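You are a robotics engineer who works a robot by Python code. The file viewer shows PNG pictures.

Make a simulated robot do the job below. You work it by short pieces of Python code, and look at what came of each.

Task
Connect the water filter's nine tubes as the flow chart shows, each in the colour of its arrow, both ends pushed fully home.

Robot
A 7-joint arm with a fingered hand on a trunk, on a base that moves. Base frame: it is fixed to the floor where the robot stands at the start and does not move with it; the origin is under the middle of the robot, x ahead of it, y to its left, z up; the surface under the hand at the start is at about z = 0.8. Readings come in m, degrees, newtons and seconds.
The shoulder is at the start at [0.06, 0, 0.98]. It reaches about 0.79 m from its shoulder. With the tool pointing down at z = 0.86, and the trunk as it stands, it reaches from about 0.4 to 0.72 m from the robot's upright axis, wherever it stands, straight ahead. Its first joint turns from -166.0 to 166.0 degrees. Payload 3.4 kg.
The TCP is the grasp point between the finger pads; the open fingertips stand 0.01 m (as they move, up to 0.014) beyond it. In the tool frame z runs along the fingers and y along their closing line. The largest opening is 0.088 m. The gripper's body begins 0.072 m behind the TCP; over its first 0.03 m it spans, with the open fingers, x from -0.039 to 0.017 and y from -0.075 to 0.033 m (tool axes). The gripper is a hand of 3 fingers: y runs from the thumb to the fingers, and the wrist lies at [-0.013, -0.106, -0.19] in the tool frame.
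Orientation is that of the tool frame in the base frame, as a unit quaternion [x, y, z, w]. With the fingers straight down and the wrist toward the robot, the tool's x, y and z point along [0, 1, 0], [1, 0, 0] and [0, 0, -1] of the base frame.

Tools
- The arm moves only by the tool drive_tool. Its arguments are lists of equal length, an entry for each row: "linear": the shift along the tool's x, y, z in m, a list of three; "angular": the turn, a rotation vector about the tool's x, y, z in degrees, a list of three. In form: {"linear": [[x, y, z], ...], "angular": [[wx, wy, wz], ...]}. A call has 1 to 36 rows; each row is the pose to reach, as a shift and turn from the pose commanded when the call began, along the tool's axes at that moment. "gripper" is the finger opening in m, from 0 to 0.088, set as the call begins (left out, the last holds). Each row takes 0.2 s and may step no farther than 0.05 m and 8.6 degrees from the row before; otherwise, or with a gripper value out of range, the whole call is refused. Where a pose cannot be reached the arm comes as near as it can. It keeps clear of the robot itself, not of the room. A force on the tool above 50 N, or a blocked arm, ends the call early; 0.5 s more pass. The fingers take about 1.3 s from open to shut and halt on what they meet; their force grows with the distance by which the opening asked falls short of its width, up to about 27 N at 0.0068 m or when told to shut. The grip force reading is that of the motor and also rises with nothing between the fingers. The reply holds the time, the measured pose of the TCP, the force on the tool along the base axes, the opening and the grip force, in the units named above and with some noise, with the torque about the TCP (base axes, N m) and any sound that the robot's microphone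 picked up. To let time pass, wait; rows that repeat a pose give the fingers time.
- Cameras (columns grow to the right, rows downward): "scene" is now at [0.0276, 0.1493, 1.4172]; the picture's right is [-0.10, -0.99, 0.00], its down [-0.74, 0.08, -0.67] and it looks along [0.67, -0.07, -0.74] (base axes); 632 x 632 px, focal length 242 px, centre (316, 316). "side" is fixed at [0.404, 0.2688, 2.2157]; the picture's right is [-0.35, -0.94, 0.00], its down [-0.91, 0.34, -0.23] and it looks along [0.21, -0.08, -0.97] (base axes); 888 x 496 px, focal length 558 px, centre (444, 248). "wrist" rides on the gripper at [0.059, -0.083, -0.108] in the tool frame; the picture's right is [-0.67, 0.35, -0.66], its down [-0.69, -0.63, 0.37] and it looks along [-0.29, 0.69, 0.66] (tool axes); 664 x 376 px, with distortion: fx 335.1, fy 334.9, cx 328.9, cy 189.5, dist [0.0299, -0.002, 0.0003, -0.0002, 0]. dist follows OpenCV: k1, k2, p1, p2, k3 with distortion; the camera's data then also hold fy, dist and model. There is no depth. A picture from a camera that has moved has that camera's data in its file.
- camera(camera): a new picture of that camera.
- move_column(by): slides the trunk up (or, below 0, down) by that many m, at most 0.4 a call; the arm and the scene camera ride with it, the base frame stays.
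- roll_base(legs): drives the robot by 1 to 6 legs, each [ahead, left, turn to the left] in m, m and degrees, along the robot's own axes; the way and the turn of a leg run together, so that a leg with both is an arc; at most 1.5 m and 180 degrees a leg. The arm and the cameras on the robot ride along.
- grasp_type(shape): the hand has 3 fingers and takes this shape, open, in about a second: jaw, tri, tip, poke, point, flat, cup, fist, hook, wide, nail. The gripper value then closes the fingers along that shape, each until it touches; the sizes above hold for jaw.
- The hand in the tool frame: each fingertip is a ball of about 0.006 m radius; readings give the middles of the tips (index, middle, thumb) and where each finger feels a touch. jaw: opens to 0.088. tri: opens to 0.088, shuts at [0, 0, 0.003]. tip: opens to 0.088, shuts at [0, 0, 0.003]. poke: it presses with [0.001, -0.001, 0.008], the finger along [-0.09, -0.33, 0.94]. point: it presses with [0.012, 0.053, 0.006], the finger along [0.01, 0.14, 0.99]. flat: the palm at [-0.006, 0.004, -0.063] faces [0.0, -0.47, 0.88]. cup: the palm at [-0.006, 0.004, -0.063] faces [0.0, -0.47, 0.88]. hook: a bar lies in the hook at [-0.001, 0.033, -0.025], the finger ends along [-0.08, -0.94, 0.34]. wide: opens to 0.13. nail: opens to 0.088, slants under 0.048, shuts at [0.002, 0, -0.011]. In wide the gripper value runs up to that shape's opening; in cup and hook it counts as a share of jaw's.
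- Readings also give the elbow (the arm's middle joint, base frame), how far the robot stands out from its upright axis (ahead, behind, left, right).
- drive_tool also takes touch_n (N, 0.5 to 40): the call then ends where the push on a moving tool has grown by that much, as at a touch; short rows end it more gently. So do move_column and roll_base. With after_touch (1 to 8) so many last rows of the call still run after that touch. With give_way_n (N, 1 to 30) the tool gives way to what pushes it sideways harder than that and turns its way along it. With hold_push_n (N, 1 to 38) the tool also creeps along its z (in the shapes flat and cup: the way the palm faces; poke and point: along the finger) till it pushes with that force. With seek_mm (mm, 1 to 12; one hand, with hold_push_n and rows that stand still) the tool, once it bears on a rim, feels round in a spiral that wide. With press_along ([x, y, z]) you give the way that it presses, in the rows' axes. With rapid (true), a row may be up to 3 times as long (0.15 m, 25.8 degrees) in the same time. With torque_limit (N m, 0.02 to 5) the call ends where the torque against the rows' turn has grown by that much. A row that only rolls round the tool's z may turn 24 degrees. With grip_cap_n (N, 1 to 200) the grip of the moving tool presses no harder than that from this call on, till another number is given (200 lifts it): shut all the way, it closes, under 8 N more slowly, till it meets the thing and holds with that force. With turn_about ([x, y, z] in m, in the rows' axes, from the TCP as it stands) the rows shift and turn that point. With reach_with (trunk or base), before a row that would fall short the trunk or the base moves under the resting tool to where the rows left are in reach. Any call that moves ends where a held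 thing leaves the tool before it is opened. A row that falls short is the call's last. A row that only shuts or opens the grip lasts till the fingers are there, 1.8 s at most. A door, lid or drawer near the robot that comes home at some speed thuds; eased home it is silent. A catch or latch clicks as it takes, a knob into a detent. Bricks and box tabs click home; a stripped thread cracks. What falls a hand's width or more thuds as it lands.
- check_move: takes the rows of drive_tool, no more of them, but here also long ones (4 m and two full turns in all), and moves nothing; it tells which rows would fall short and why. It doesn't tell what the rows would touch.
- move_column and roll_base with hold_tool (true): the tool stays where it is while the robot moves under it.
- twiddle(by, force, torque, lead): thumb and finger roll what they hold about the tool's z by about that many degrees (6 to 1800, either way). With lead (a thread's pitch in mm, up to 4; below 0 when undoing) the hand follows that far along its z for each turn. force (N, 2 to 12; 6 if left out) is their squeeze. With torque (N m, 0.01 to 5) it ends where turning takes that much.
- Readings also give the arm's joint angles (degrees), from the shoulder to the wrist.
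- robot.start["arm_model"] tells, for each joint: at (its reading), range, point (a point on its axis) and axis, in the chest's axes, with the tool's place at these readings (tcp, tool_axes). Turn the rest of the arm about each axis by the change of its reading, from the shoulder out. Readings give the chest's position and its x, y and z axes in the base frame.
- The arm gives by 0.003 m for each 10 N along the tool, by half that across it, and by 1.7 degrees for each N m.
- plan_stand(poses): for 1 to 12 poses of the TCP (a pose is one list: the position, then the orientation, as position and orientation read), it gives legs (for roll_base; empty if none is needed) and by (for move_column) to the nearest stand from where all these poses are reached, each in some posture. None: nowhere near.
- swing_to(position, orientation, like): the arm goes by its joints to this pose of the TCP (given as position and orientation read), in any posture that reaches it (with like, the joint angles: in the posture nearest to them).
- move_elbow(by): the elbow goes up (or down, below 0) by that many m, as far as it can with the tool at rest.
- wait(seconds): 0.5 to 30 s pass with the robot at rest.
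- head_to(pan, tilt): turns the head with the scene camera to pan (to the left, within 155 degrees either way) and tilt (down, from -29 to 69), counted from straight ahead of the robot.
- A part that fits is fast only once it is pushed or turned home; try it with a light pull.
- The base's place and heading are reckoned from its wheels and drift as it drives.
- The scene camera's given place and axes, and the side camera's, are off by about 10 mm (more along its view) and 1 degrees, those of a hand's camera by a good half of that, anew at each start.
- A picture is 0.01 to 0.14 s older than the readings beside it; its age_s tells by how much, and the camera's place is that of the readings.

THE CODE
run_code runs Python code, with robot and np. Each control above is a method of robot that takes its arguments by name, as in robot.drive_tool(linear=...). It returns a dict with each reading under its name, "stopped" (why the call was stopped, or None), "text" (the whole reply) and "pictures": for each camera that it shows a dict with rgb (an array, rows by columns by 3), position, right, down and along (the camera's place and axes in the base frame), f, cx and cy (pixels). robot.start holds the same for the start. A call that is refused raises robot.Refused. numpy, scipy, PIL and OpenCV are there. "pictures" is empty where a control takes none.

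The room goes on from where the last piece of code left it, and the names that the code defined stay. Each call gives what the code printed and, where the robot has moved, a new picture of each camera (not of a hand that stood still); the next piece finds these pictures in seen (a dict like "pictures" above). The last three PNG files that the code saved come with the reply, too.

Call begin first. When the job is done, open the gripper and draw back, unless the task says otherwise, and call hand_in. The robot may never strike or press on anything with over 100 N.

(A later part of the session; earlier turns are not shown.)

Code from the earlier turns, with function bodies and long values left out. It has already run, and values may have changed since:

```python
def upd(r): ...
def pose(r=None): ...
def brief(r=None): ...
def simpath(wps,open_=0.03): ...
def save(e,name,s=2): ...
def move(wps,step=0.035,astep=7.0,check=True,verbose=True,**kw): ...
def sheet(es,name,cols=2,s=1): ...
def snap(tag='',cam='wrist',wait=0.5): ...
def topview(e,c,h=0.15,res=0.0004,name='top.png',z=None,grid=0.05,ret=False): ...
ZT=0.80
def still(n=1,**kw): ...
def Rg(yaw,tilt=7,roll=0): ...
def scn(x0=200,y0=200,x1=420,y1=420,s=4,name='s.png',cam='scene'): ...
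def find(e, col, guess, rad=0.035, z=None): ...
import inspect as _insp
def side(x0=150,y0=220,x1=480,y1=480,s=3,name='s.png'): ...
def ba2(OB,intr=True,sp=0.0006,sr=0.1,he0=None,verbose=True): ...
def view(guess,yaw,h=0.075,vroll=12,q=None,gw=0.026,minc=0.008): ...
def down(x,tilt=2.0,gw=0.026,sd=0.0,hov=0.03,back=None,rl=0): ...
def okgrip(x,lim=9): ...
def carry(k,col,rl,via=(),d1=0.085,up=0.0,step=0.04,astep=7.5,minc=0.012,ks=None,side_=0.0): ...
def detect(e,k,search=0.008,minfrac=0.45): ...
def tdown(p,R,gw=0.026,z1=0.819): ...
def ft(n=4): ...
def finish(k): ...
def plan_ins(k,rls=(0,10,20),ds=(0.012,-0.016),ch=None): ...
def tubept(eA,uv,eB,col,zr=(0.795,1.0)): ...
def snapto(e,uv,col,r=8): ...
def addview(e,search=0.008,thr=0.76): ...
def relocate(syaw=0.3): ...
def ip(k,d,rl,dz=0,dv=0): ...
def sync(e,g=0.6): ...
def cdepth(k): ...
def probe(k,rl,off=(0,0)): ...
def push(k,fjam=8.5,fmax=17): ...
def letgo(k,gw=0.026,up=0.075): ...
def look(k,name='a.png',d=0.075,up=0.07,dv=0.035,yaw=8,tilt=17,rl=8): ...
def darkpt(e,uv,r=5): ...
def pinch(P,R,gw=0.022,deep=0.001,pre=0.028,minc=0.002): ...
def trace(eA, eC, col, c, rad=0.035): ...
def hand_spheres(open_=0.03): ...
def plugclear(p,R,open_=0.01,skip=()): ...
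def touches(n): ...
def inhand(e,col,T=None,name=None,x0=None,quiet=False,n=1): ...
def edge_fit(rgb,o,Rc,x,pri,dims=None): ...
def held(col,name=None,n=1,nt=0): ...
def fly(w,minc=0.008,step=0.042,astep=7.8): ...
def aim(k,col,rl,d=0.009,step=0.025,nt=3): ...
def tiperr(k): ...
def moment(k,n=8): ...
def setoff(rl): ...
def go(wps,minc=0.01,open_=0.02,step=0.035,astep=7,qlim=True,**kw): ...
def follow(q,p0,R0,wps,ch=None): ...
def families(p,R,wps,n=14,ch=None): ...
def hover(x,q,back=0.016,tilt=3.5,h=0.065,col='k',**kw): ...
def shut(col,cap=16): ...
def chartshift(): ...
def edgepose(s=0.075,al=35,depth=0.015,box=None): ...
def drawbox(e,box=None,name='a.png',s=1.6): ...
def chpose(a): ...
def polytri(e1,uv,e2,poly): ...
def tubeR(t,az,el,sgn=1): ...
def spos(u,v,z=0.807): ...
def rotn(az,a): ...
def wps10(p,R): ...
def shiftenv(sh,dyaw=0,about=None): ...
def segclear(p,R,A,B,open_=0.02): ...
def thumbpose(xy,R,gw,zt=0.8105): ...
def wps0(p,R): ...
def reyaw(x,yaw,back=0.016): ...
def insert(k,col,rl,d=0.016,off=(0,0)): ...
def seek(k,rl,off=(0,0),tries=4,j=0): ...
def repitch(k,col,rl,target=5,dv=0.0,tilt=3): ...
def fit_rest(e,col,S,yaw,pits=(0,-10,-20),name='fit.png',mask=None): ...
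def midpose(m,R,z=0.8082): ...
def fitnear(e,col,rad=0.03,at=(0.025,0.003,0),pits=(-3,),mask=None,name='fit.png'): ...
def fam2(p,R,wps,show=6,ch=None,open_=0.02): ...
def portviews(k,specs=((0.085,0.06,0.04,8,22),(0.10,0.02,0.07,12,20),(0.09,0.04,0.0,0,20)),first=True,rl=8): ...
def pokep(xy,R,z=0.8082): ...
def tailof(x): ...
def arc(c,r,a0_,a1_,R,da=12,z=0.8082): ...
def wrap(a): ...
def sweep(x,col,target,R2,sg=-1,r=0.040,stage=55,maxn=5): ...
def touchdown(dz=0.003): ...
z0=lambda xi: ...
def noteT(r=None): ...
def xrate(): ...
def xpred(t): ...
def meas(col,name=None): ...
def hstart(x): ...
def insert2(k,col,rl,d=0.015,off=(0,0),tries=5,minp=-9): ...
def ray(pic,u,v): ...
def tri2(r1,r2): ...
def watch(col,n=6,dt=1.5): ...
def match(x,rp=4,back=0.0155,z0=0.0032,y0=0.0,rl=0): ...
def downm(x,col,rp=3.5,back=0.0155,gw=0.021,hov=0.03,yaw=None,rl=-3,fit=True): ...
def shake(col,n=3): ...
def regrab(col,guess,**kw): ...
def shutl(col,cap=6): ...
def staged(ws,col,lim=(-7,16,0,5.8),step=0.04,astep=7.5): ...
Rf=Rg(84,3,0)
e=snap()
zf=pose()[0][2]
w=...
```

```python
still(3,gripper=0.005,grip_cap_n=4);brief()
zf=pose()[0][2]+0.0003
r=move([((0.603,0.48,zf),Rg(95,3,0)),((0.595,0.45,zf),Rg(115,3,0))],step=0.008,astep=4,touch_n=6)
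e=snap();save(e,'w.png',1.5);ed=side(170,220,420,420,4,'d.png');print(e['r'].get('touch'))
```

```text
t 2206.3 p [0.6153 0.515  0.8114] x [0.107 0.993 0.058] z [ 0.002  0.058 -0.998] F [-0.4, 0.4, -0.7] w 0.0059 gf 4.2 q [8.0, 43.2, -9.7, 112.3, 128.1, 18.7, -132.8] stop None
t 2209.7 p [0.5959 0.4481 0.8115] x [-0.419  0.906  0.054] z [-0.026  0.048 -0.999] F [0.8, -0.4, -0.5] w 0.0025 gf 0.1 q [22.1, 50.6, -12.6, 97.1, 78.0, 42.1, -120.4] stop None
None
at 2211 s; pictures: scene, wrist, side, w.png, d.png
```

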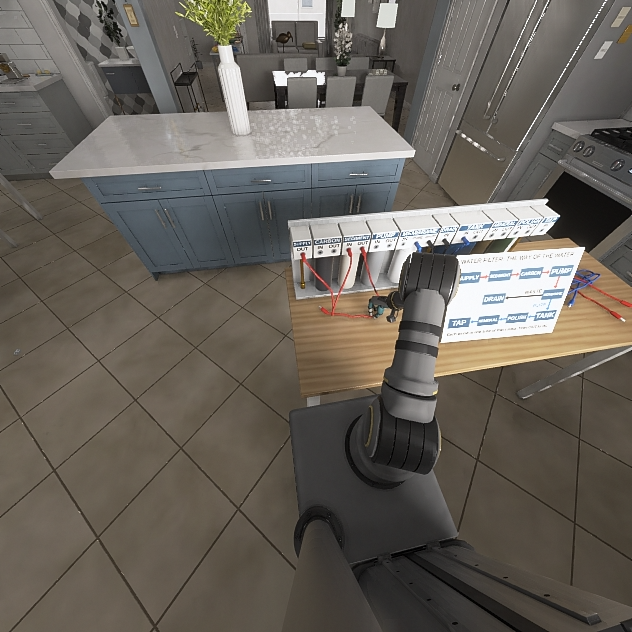

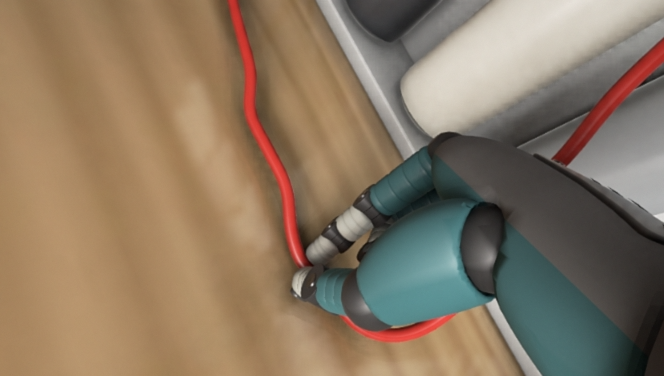

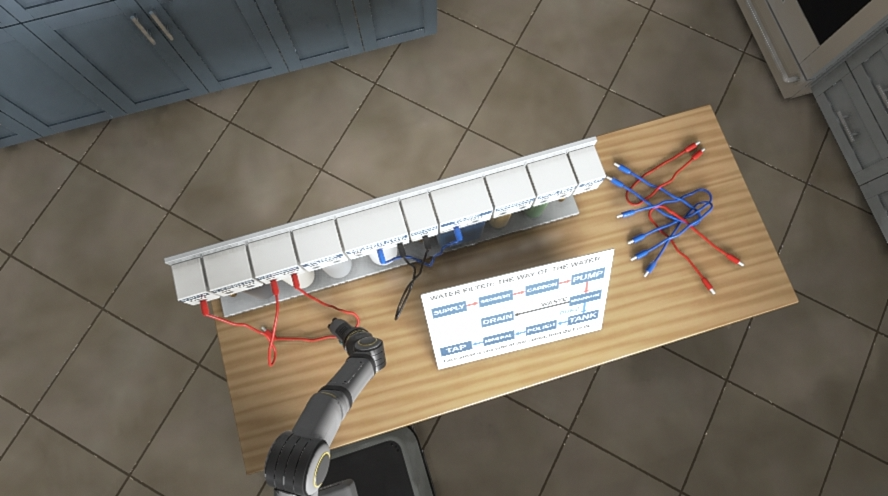

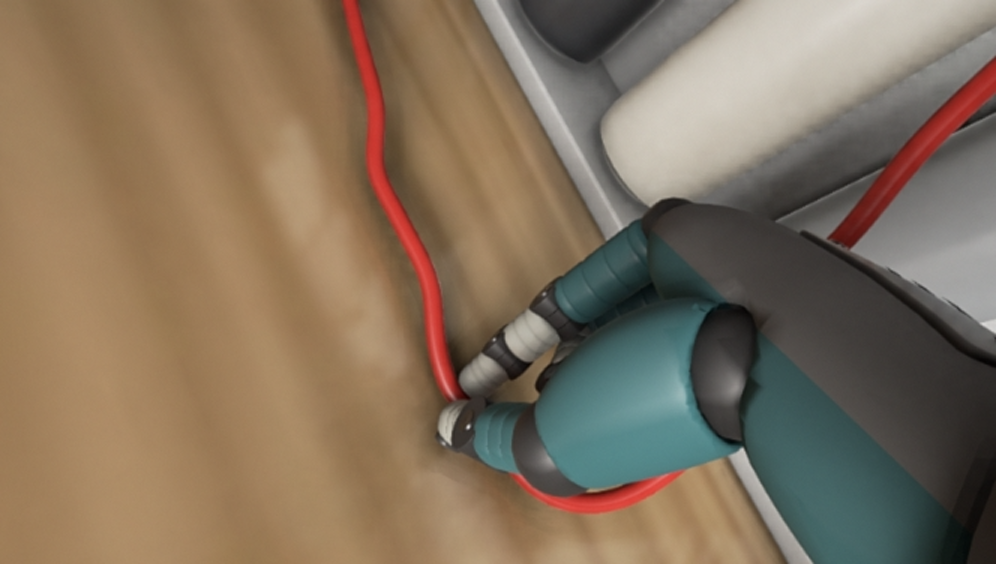

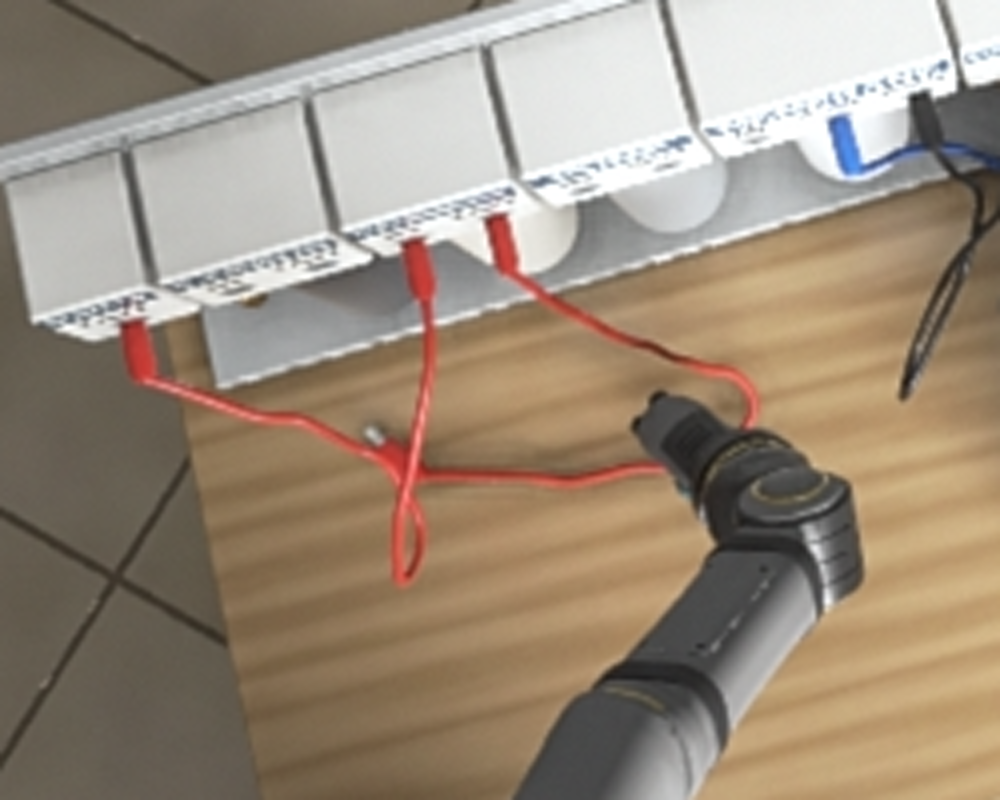

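```python
w=[((0.57,0.44,zf),Rg(135,3,0)),((0.555,0.425,zf),Rg(150,3,0))]
print(simpath(w,0.009))
r=move(w,step=0.008,astep=4,touch_n=6)
e=snap();save(e,'w.png',1.5);ed=side(170,220,420,420,4,'d.png');print(e['r'].get('touch'))
```

```text
({'table': 0.0061, 'unit': 0.0919, 'chart': 0.0205}, 0.0, array([  26.,   58.,  -16.,   82.,   56.,   66., -133.]), 38.6)
t 2213.9 p [0.5534 0.4235 0.813 ] x [-0.864  0.502  0.046] z [-0.039  0.025 -0.999] F [0.0, -0.4, -0.4] w 0.0025 gf 0.7 q [27.2, 57.7, -14.9, 82.8, 55.9, 65.2, -133.9] stop None
None
at 2215 s; pictures: scene, wrist, side, w.png, d.png
```

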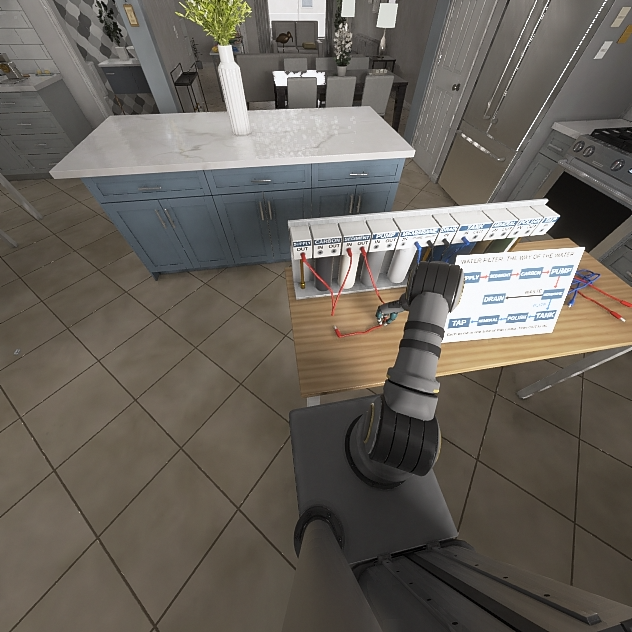

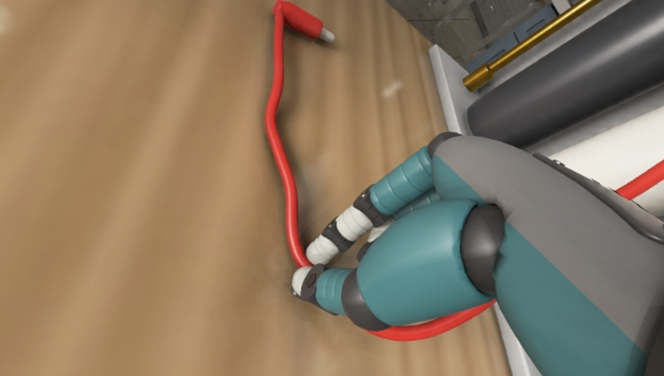

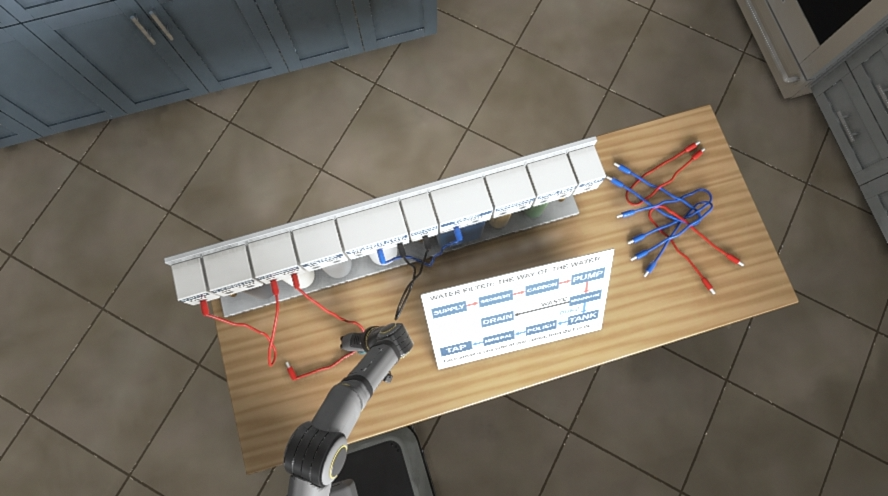

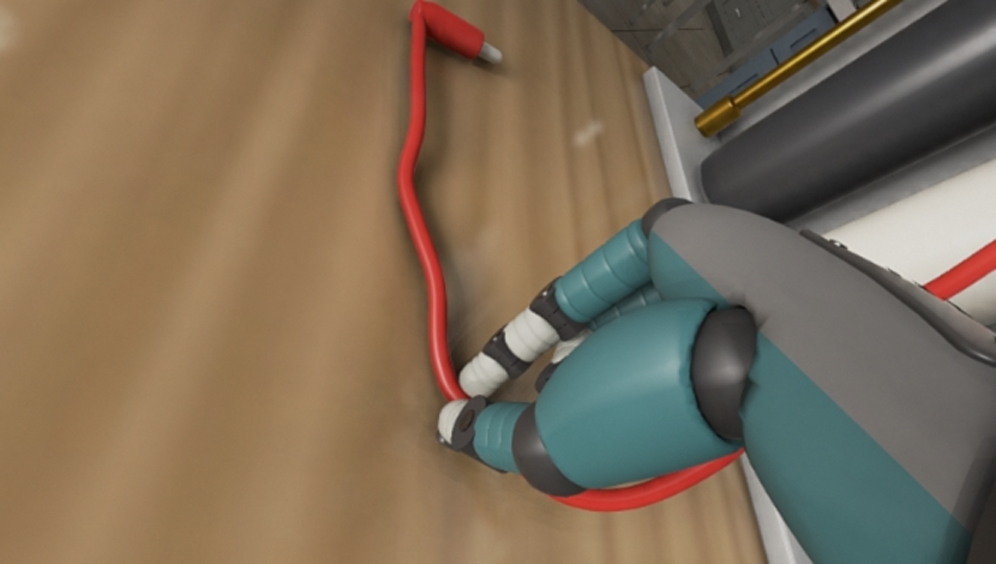

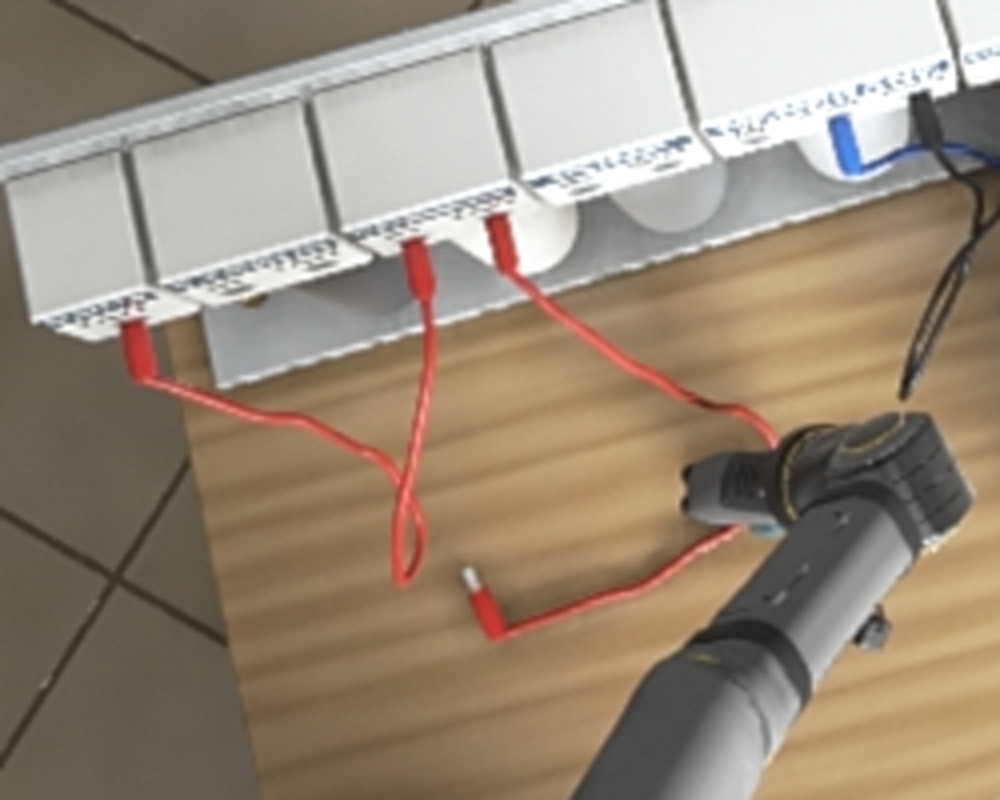

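```python
p,R=pose()
r=move([((0.565,0.42,zf),Rg(132,3,0))],step=0.004,astep=3,touch_n=6)
e=snap();save(e,'w.png',1.5);ed=side(170,220,420,420,4,'d.png');print(e['r'].get('touch'))
```

```text
t 2216.5 p [0.5644 0.4213 0.8114] x [-0.672  0.738  0.055] z [-0.037  0.04  -0.999] F [0.4, -0.3, -0.4] w 0.0027 gf 0.1 q [27.5, 54.4, -13.9, 89.3, 64.5, 55.5, -126.7] stop None
None
at 2217 s; pictures: scene, wrist, side, w.png, d.png
```

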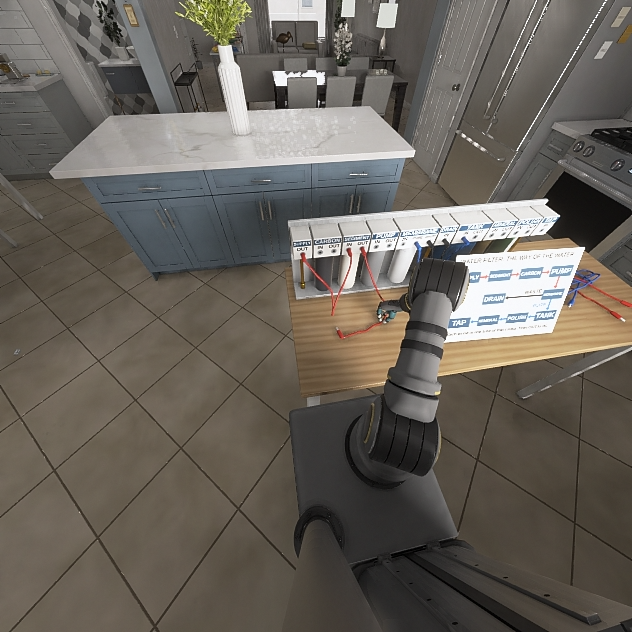

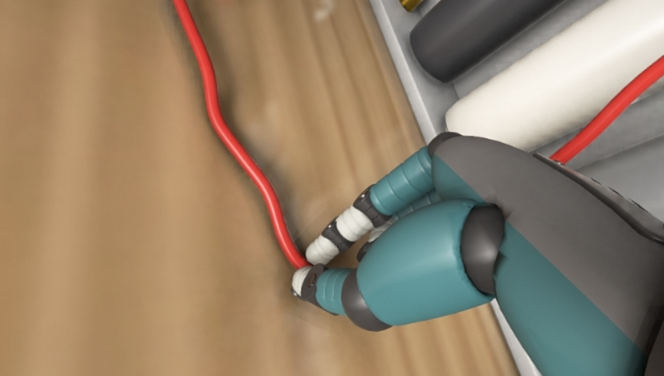

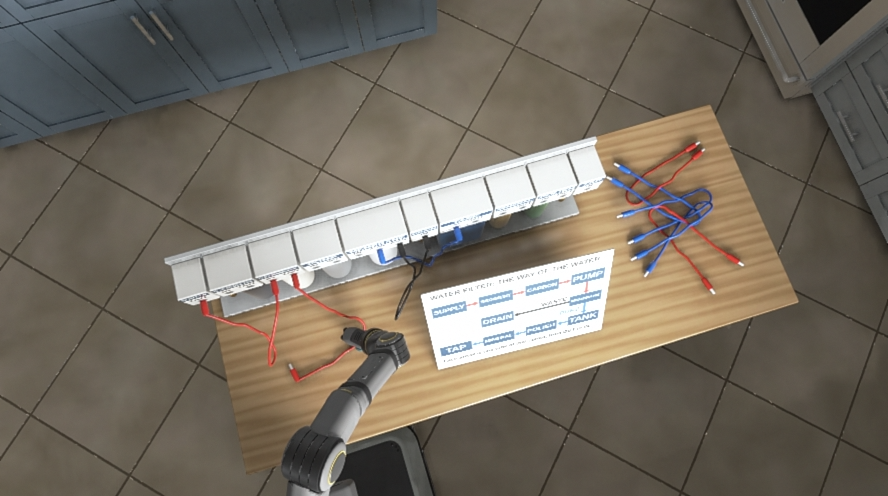

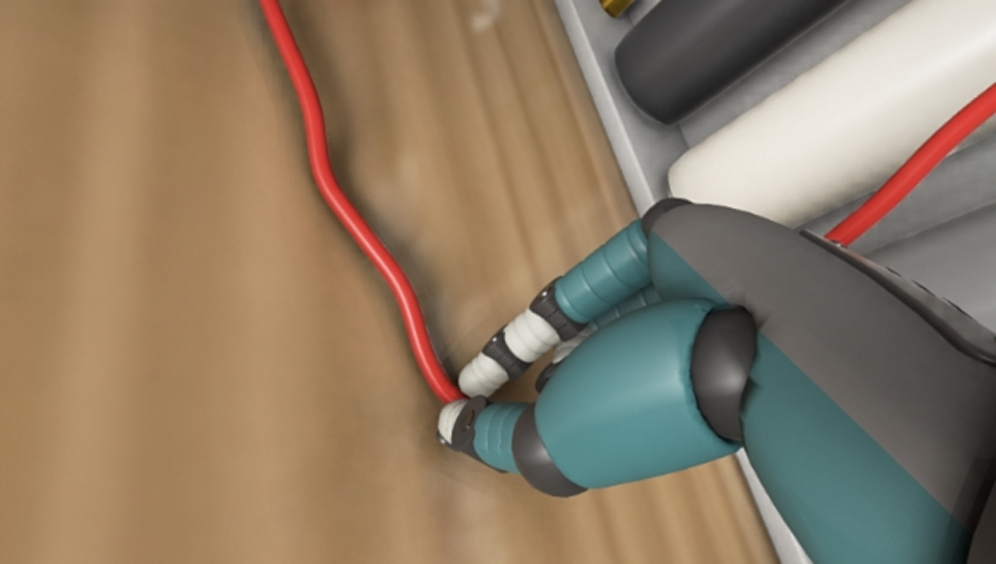

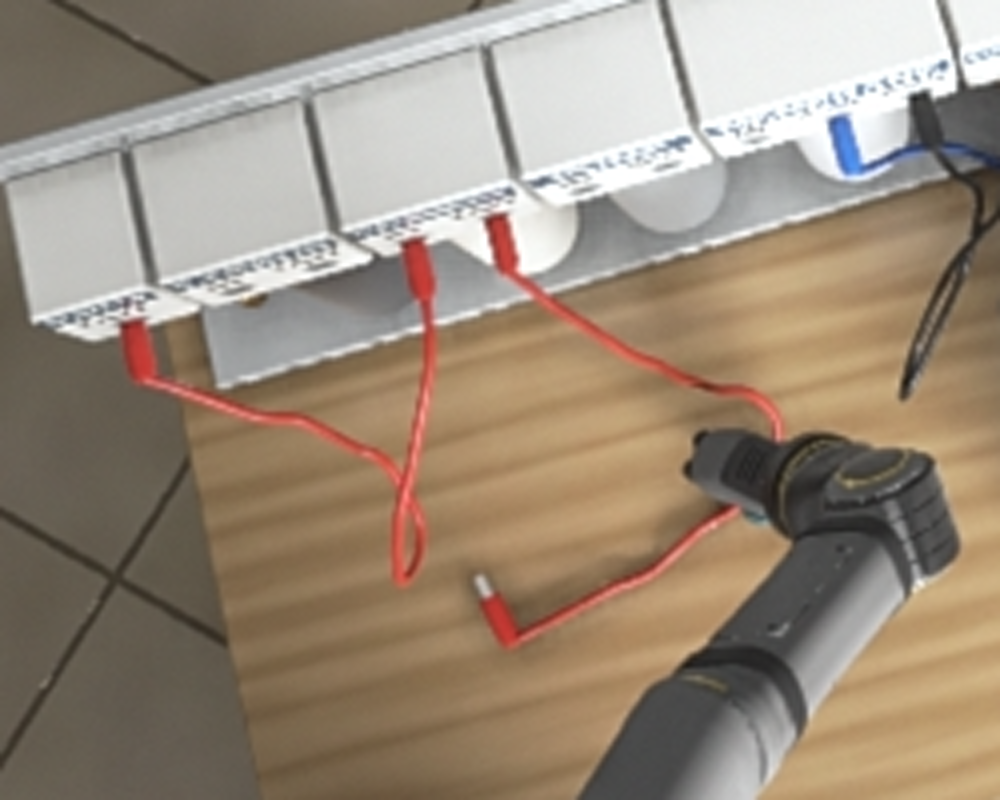

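```python
r=move([((0.570,0.404,zf),Rg(132,3,0))],step=0.004,astep=3,touch_n=6)
still(2,gripper=0.012);ed=side(170,220,420,420,4,'d.png')
still(3,gripper=0.03);e=snap();save(e,'w.png',1.5);ed=side(170,220,420,420,4,'d2.png')
```

```text
t 2218.5 p [0.5701 0.4044 0.8106] x [-0.672  0.738  0.055] z [-0.037  0.04  -0.999] F [0.3, 1.2, 1.7] w 0.0027 gf 1.0 q [28.8, 56.9, -14.4, 84.4, 63.3, 57.6, -124.9] stop None
at 2221 s; pictures: scene, wrist, side, d.png, w.png, d2.png
```

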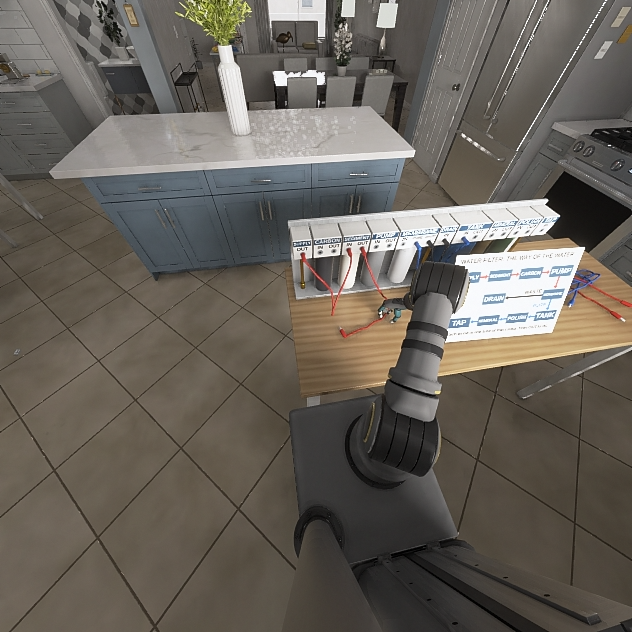

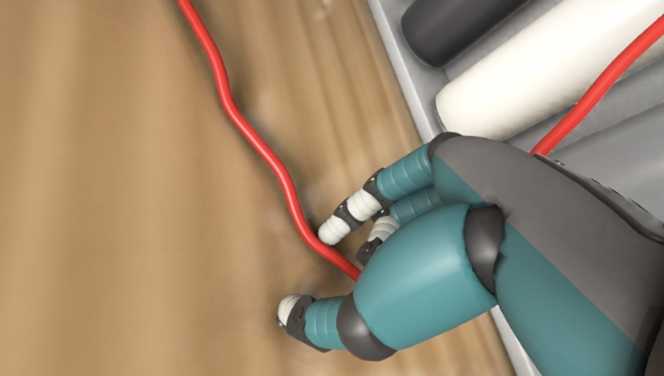

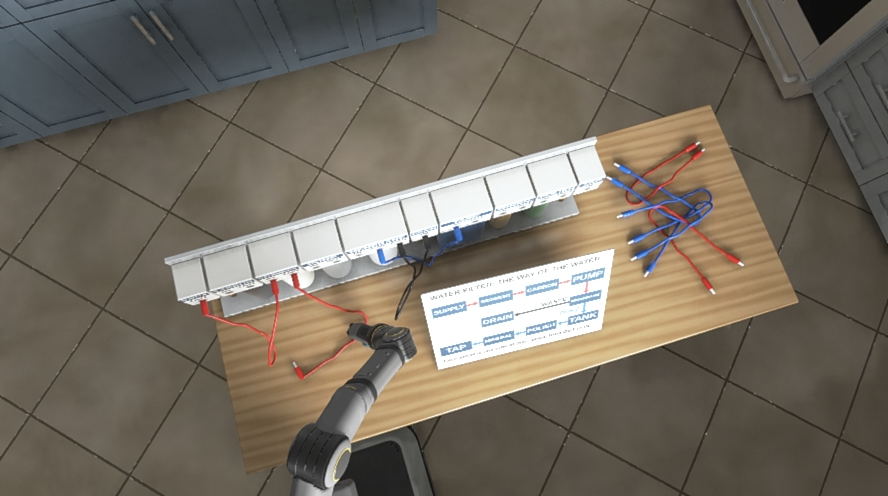

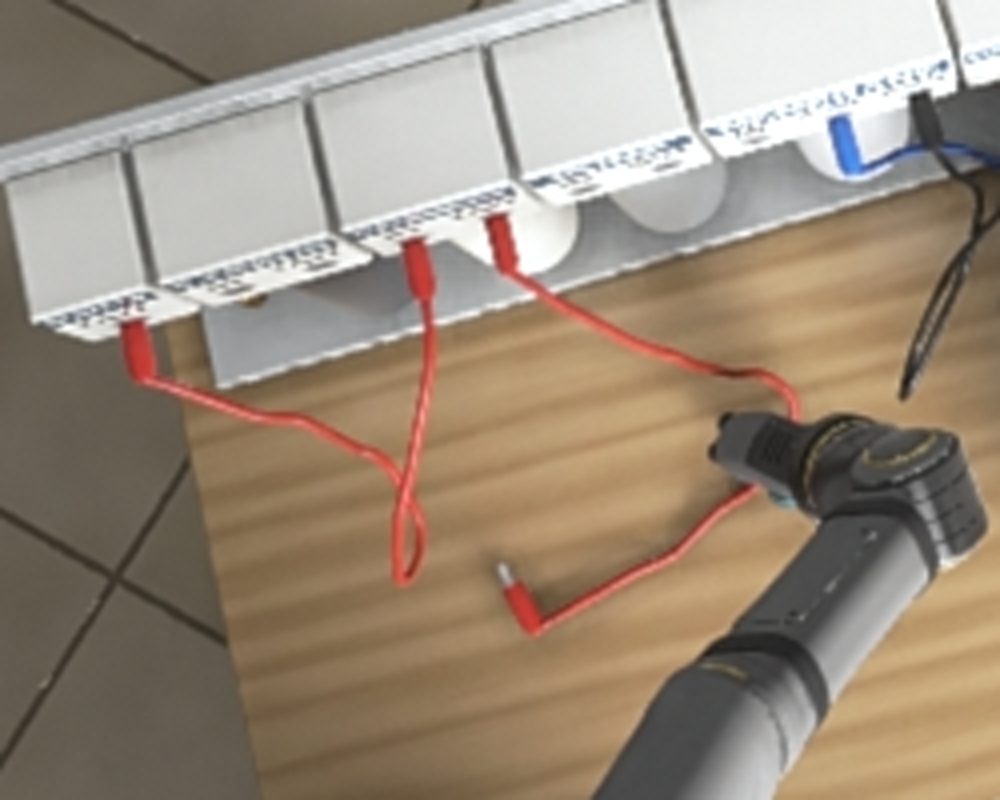

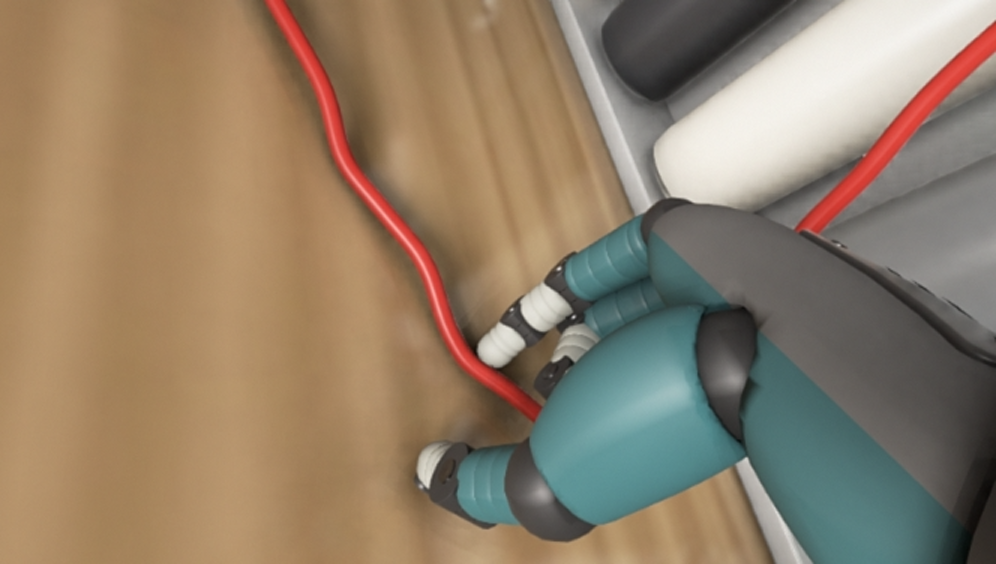

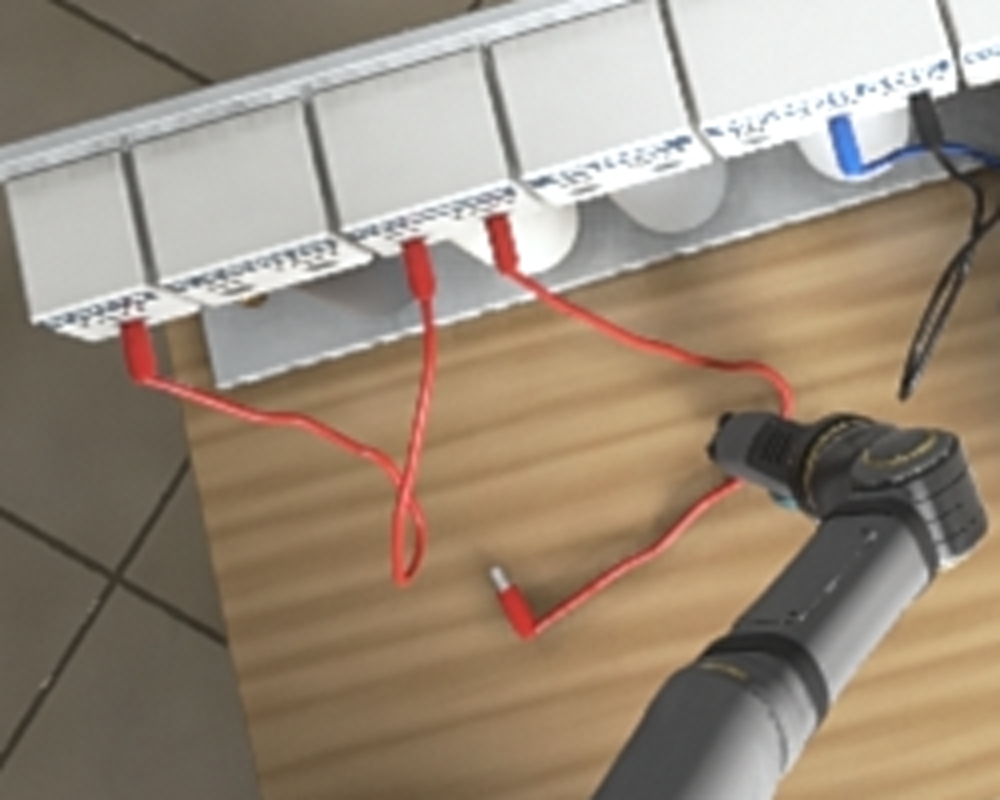

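```python
zf=0.8115;es=[]
for t in ((0.595,0.41),(0.62,0.415)):
    w=[((t[0],t[1],zf),Rg(132,3,0))];print(simpath(w,0.03))
    r=move(w,step=0.004,astep=3,touch_n=6,verbose=False);es.append(snap())
sheet(es,'w.png',2);ed=side(170,220,420,420,4,'d.png')
```

```text
({'table': 0.0054, 'unit': 0.0815, 'chart': 0.0182}, 0.0, array([  27.,   59.,  -14.,   79.,   63.,   57., -121.]), 49.2)
({'table': 0.006, 'unit': 0.0568, 'chart': 0.0233}, 0.0, array([  26.,   62.,  -14.,   73.,   62.,   58., -116.]), 55.8)
at 2226 s; pictures: scene, wrist, side, w.png, d.png
```

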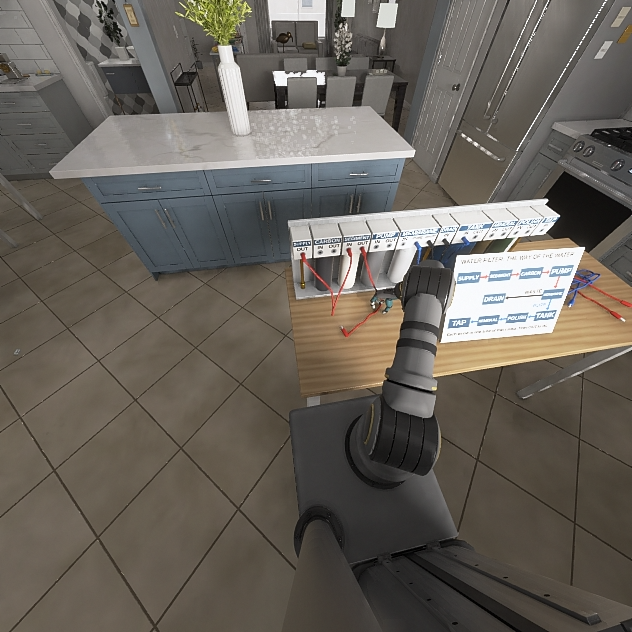

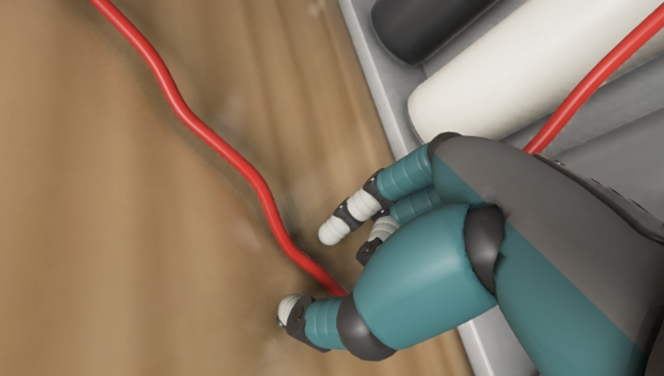

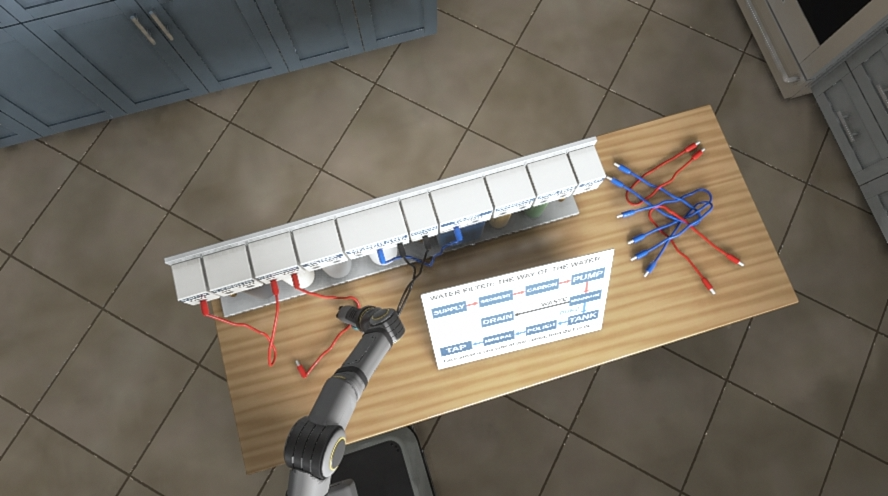

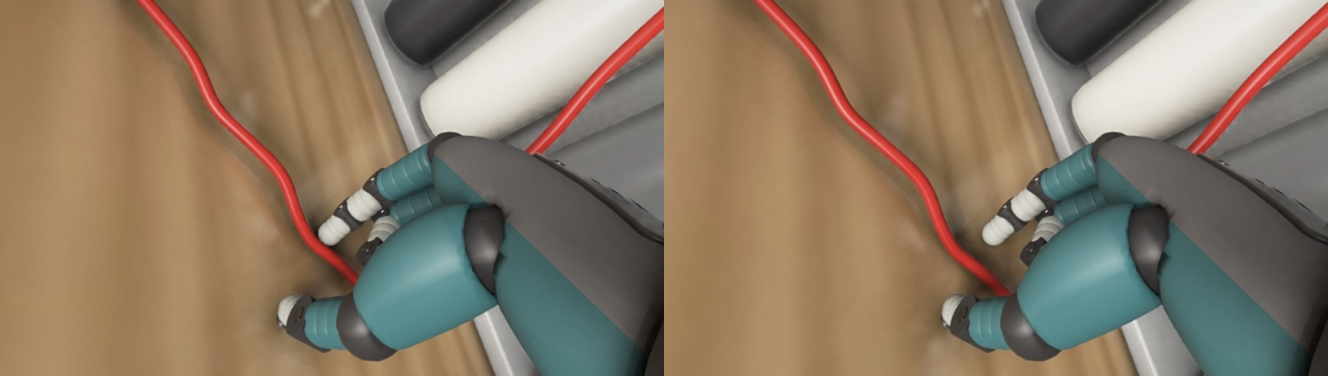

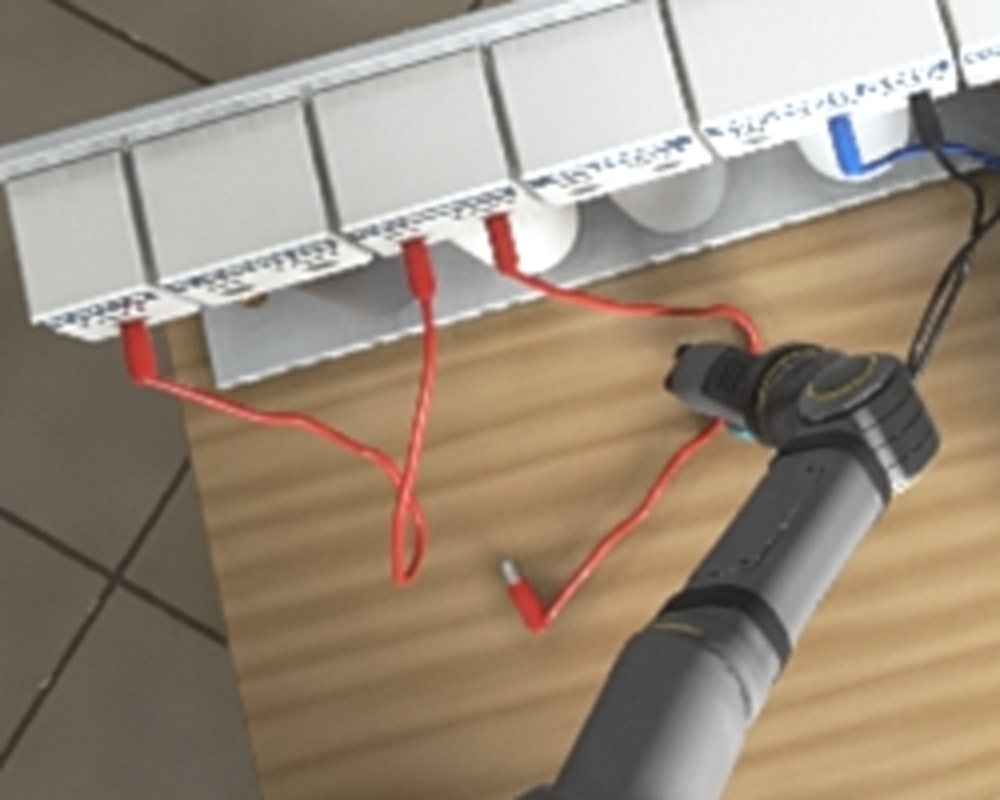

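```python
p,R=pose()
go([(p+[0,0,0.02],R),((0.585,0.43,0.86),Rg(120,3,0)),((0.53,0.50,0.87),Rg(75,3,0))],minc=0.004,qlim=False,step=0.02)
e=snap();save(e,'w.png',1.5);brief()
b=find(e,'r',(0.535,0.565),rad=0.035);print(b)
x=fit_rest(e,'r',b[1:3],b[3],pits=(-3,-12))
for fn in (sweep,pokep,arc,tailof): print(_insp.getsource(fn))
```

```text
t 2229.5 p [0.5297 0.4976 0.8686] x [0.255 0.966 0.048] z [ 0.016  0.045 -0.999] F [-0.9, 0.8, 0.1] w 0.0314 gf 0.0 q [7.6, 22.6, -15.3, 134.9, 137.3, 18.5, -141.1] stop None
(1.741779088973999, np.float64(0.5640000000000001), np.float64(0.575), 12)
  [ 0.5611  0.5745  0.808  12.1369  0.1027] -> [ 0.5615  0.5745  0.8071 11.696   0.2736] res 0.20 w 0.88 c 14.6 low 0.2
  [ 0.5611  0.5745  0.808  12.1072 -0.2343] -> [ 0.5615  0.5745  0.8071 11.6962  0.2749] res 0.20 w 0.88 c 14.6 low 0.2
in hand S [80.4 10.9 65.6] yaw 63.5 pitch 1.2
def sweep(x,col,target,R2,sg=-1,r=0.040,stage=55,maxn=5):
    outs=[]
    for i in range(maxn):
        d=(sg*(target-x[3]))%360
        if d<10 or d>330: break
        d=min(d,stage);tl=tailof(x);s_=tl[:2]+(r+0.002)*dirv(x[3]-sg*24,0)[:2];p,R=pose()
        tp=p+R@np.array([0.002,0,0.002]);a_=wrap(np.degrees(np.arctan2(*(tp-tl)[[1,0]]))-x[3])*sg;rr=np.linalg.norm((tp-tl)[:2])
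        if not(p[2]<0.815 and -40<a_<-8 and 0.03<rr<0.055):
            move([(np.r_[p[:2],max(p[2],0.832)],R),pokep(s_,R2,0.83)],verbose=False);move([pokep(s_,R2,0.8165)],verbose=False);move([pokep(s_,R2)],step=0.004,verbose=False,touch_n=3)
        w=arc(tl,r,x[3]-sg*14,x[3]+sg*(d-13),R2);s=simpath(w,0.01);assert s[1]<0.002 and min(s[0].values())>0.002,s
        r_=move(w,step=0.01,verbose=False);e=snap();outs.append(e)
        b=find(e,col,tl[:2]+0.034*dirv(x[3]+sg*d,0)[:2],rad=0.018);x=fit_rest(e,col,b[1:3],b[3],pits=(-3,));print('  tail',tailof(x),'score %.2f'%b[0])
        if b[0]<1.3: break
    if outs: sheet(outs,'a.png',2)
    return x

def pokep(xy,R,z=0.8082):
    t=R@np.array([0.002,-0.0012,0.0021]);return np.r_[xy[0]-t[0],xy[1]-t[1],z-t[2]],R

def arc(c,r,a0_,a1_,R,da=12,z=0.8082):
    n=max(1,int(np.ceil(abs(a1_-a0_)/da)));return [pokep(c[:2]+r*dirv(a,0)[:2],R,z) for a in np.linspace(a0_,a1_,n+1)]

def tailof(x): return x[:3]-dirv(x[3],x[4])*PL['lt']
at 2230 s; pictures: scene, wrist, side, w.png, fit.png
```

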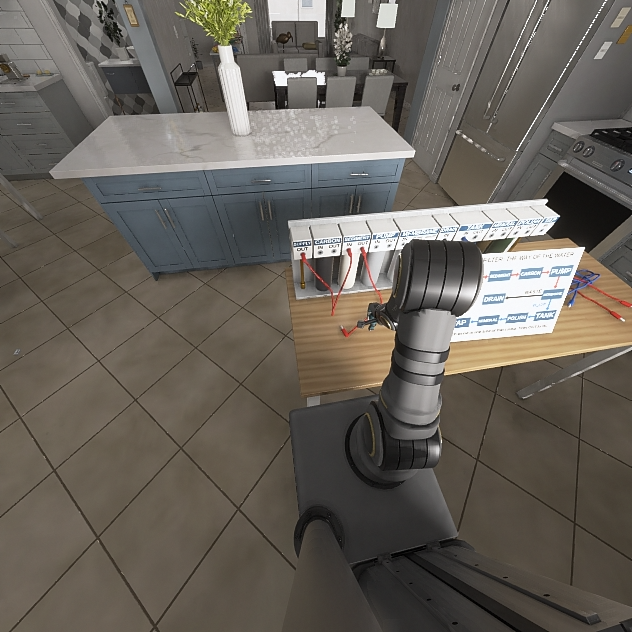

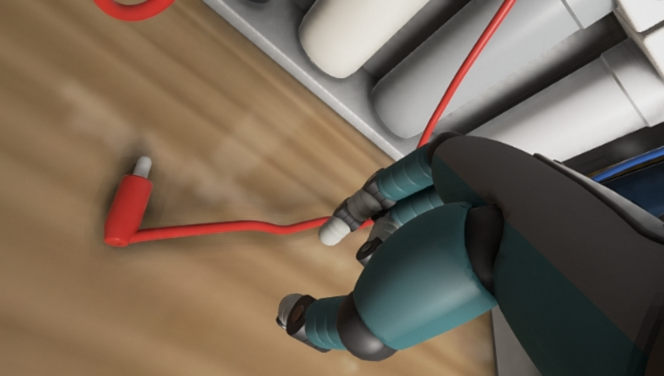

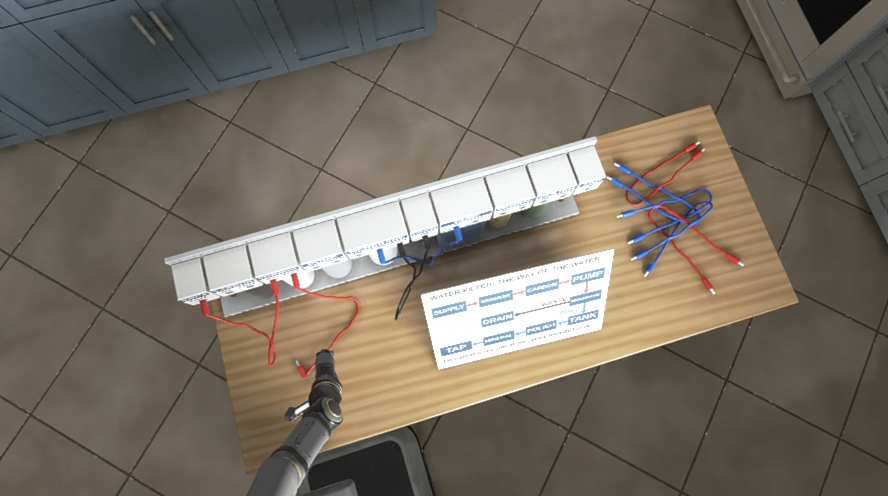

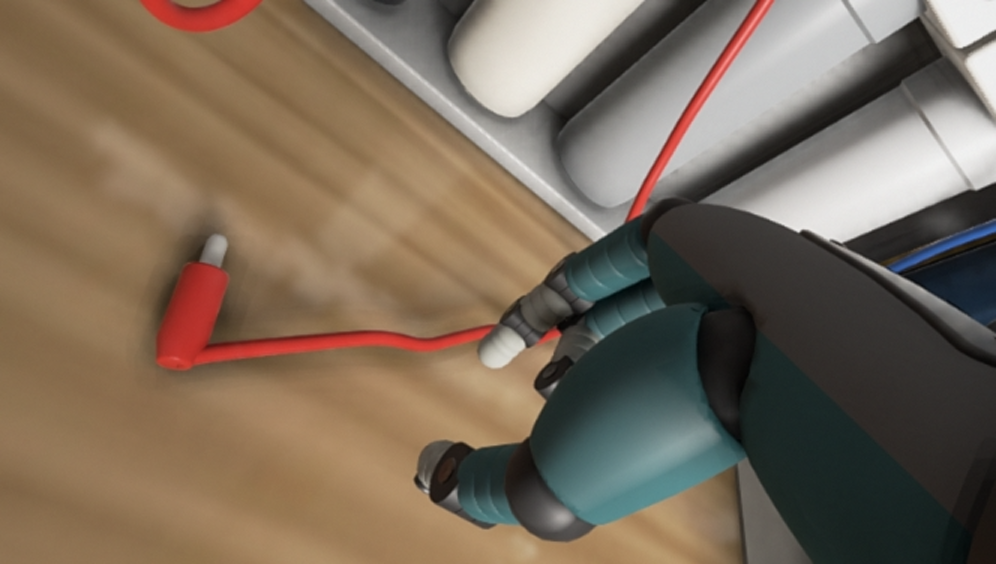

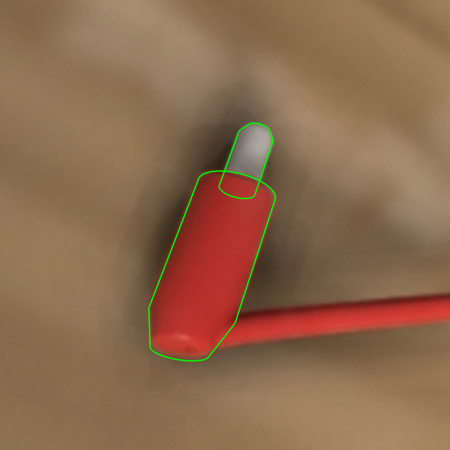

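```python
upd(robot.grasp_type(shape='poke'))
R2=Rg(75,14,0)
x=sweep(x,'r',80,R2,sg=1,stage=40,maxn=3)
print(x)
```

```text
[ 0.552   0.5953  0.8033 71.8234 35.8753] -> [ 0.5443  0.5992  0.8198 76.3211 31.6726] res 0.71 w 0.72 c 51.0 low -0.2
in hand S [  6.9 -18.   -9.2] yaw -1.0 pitch -17.7
  tail [0.5375 0.5711 0.8019] score 1.51
[ 0.5443  0.5992  0.8198 76.3211 31.6726]
at 2237 s; pictures: scene, wrist, side, fit.png, a.png
```

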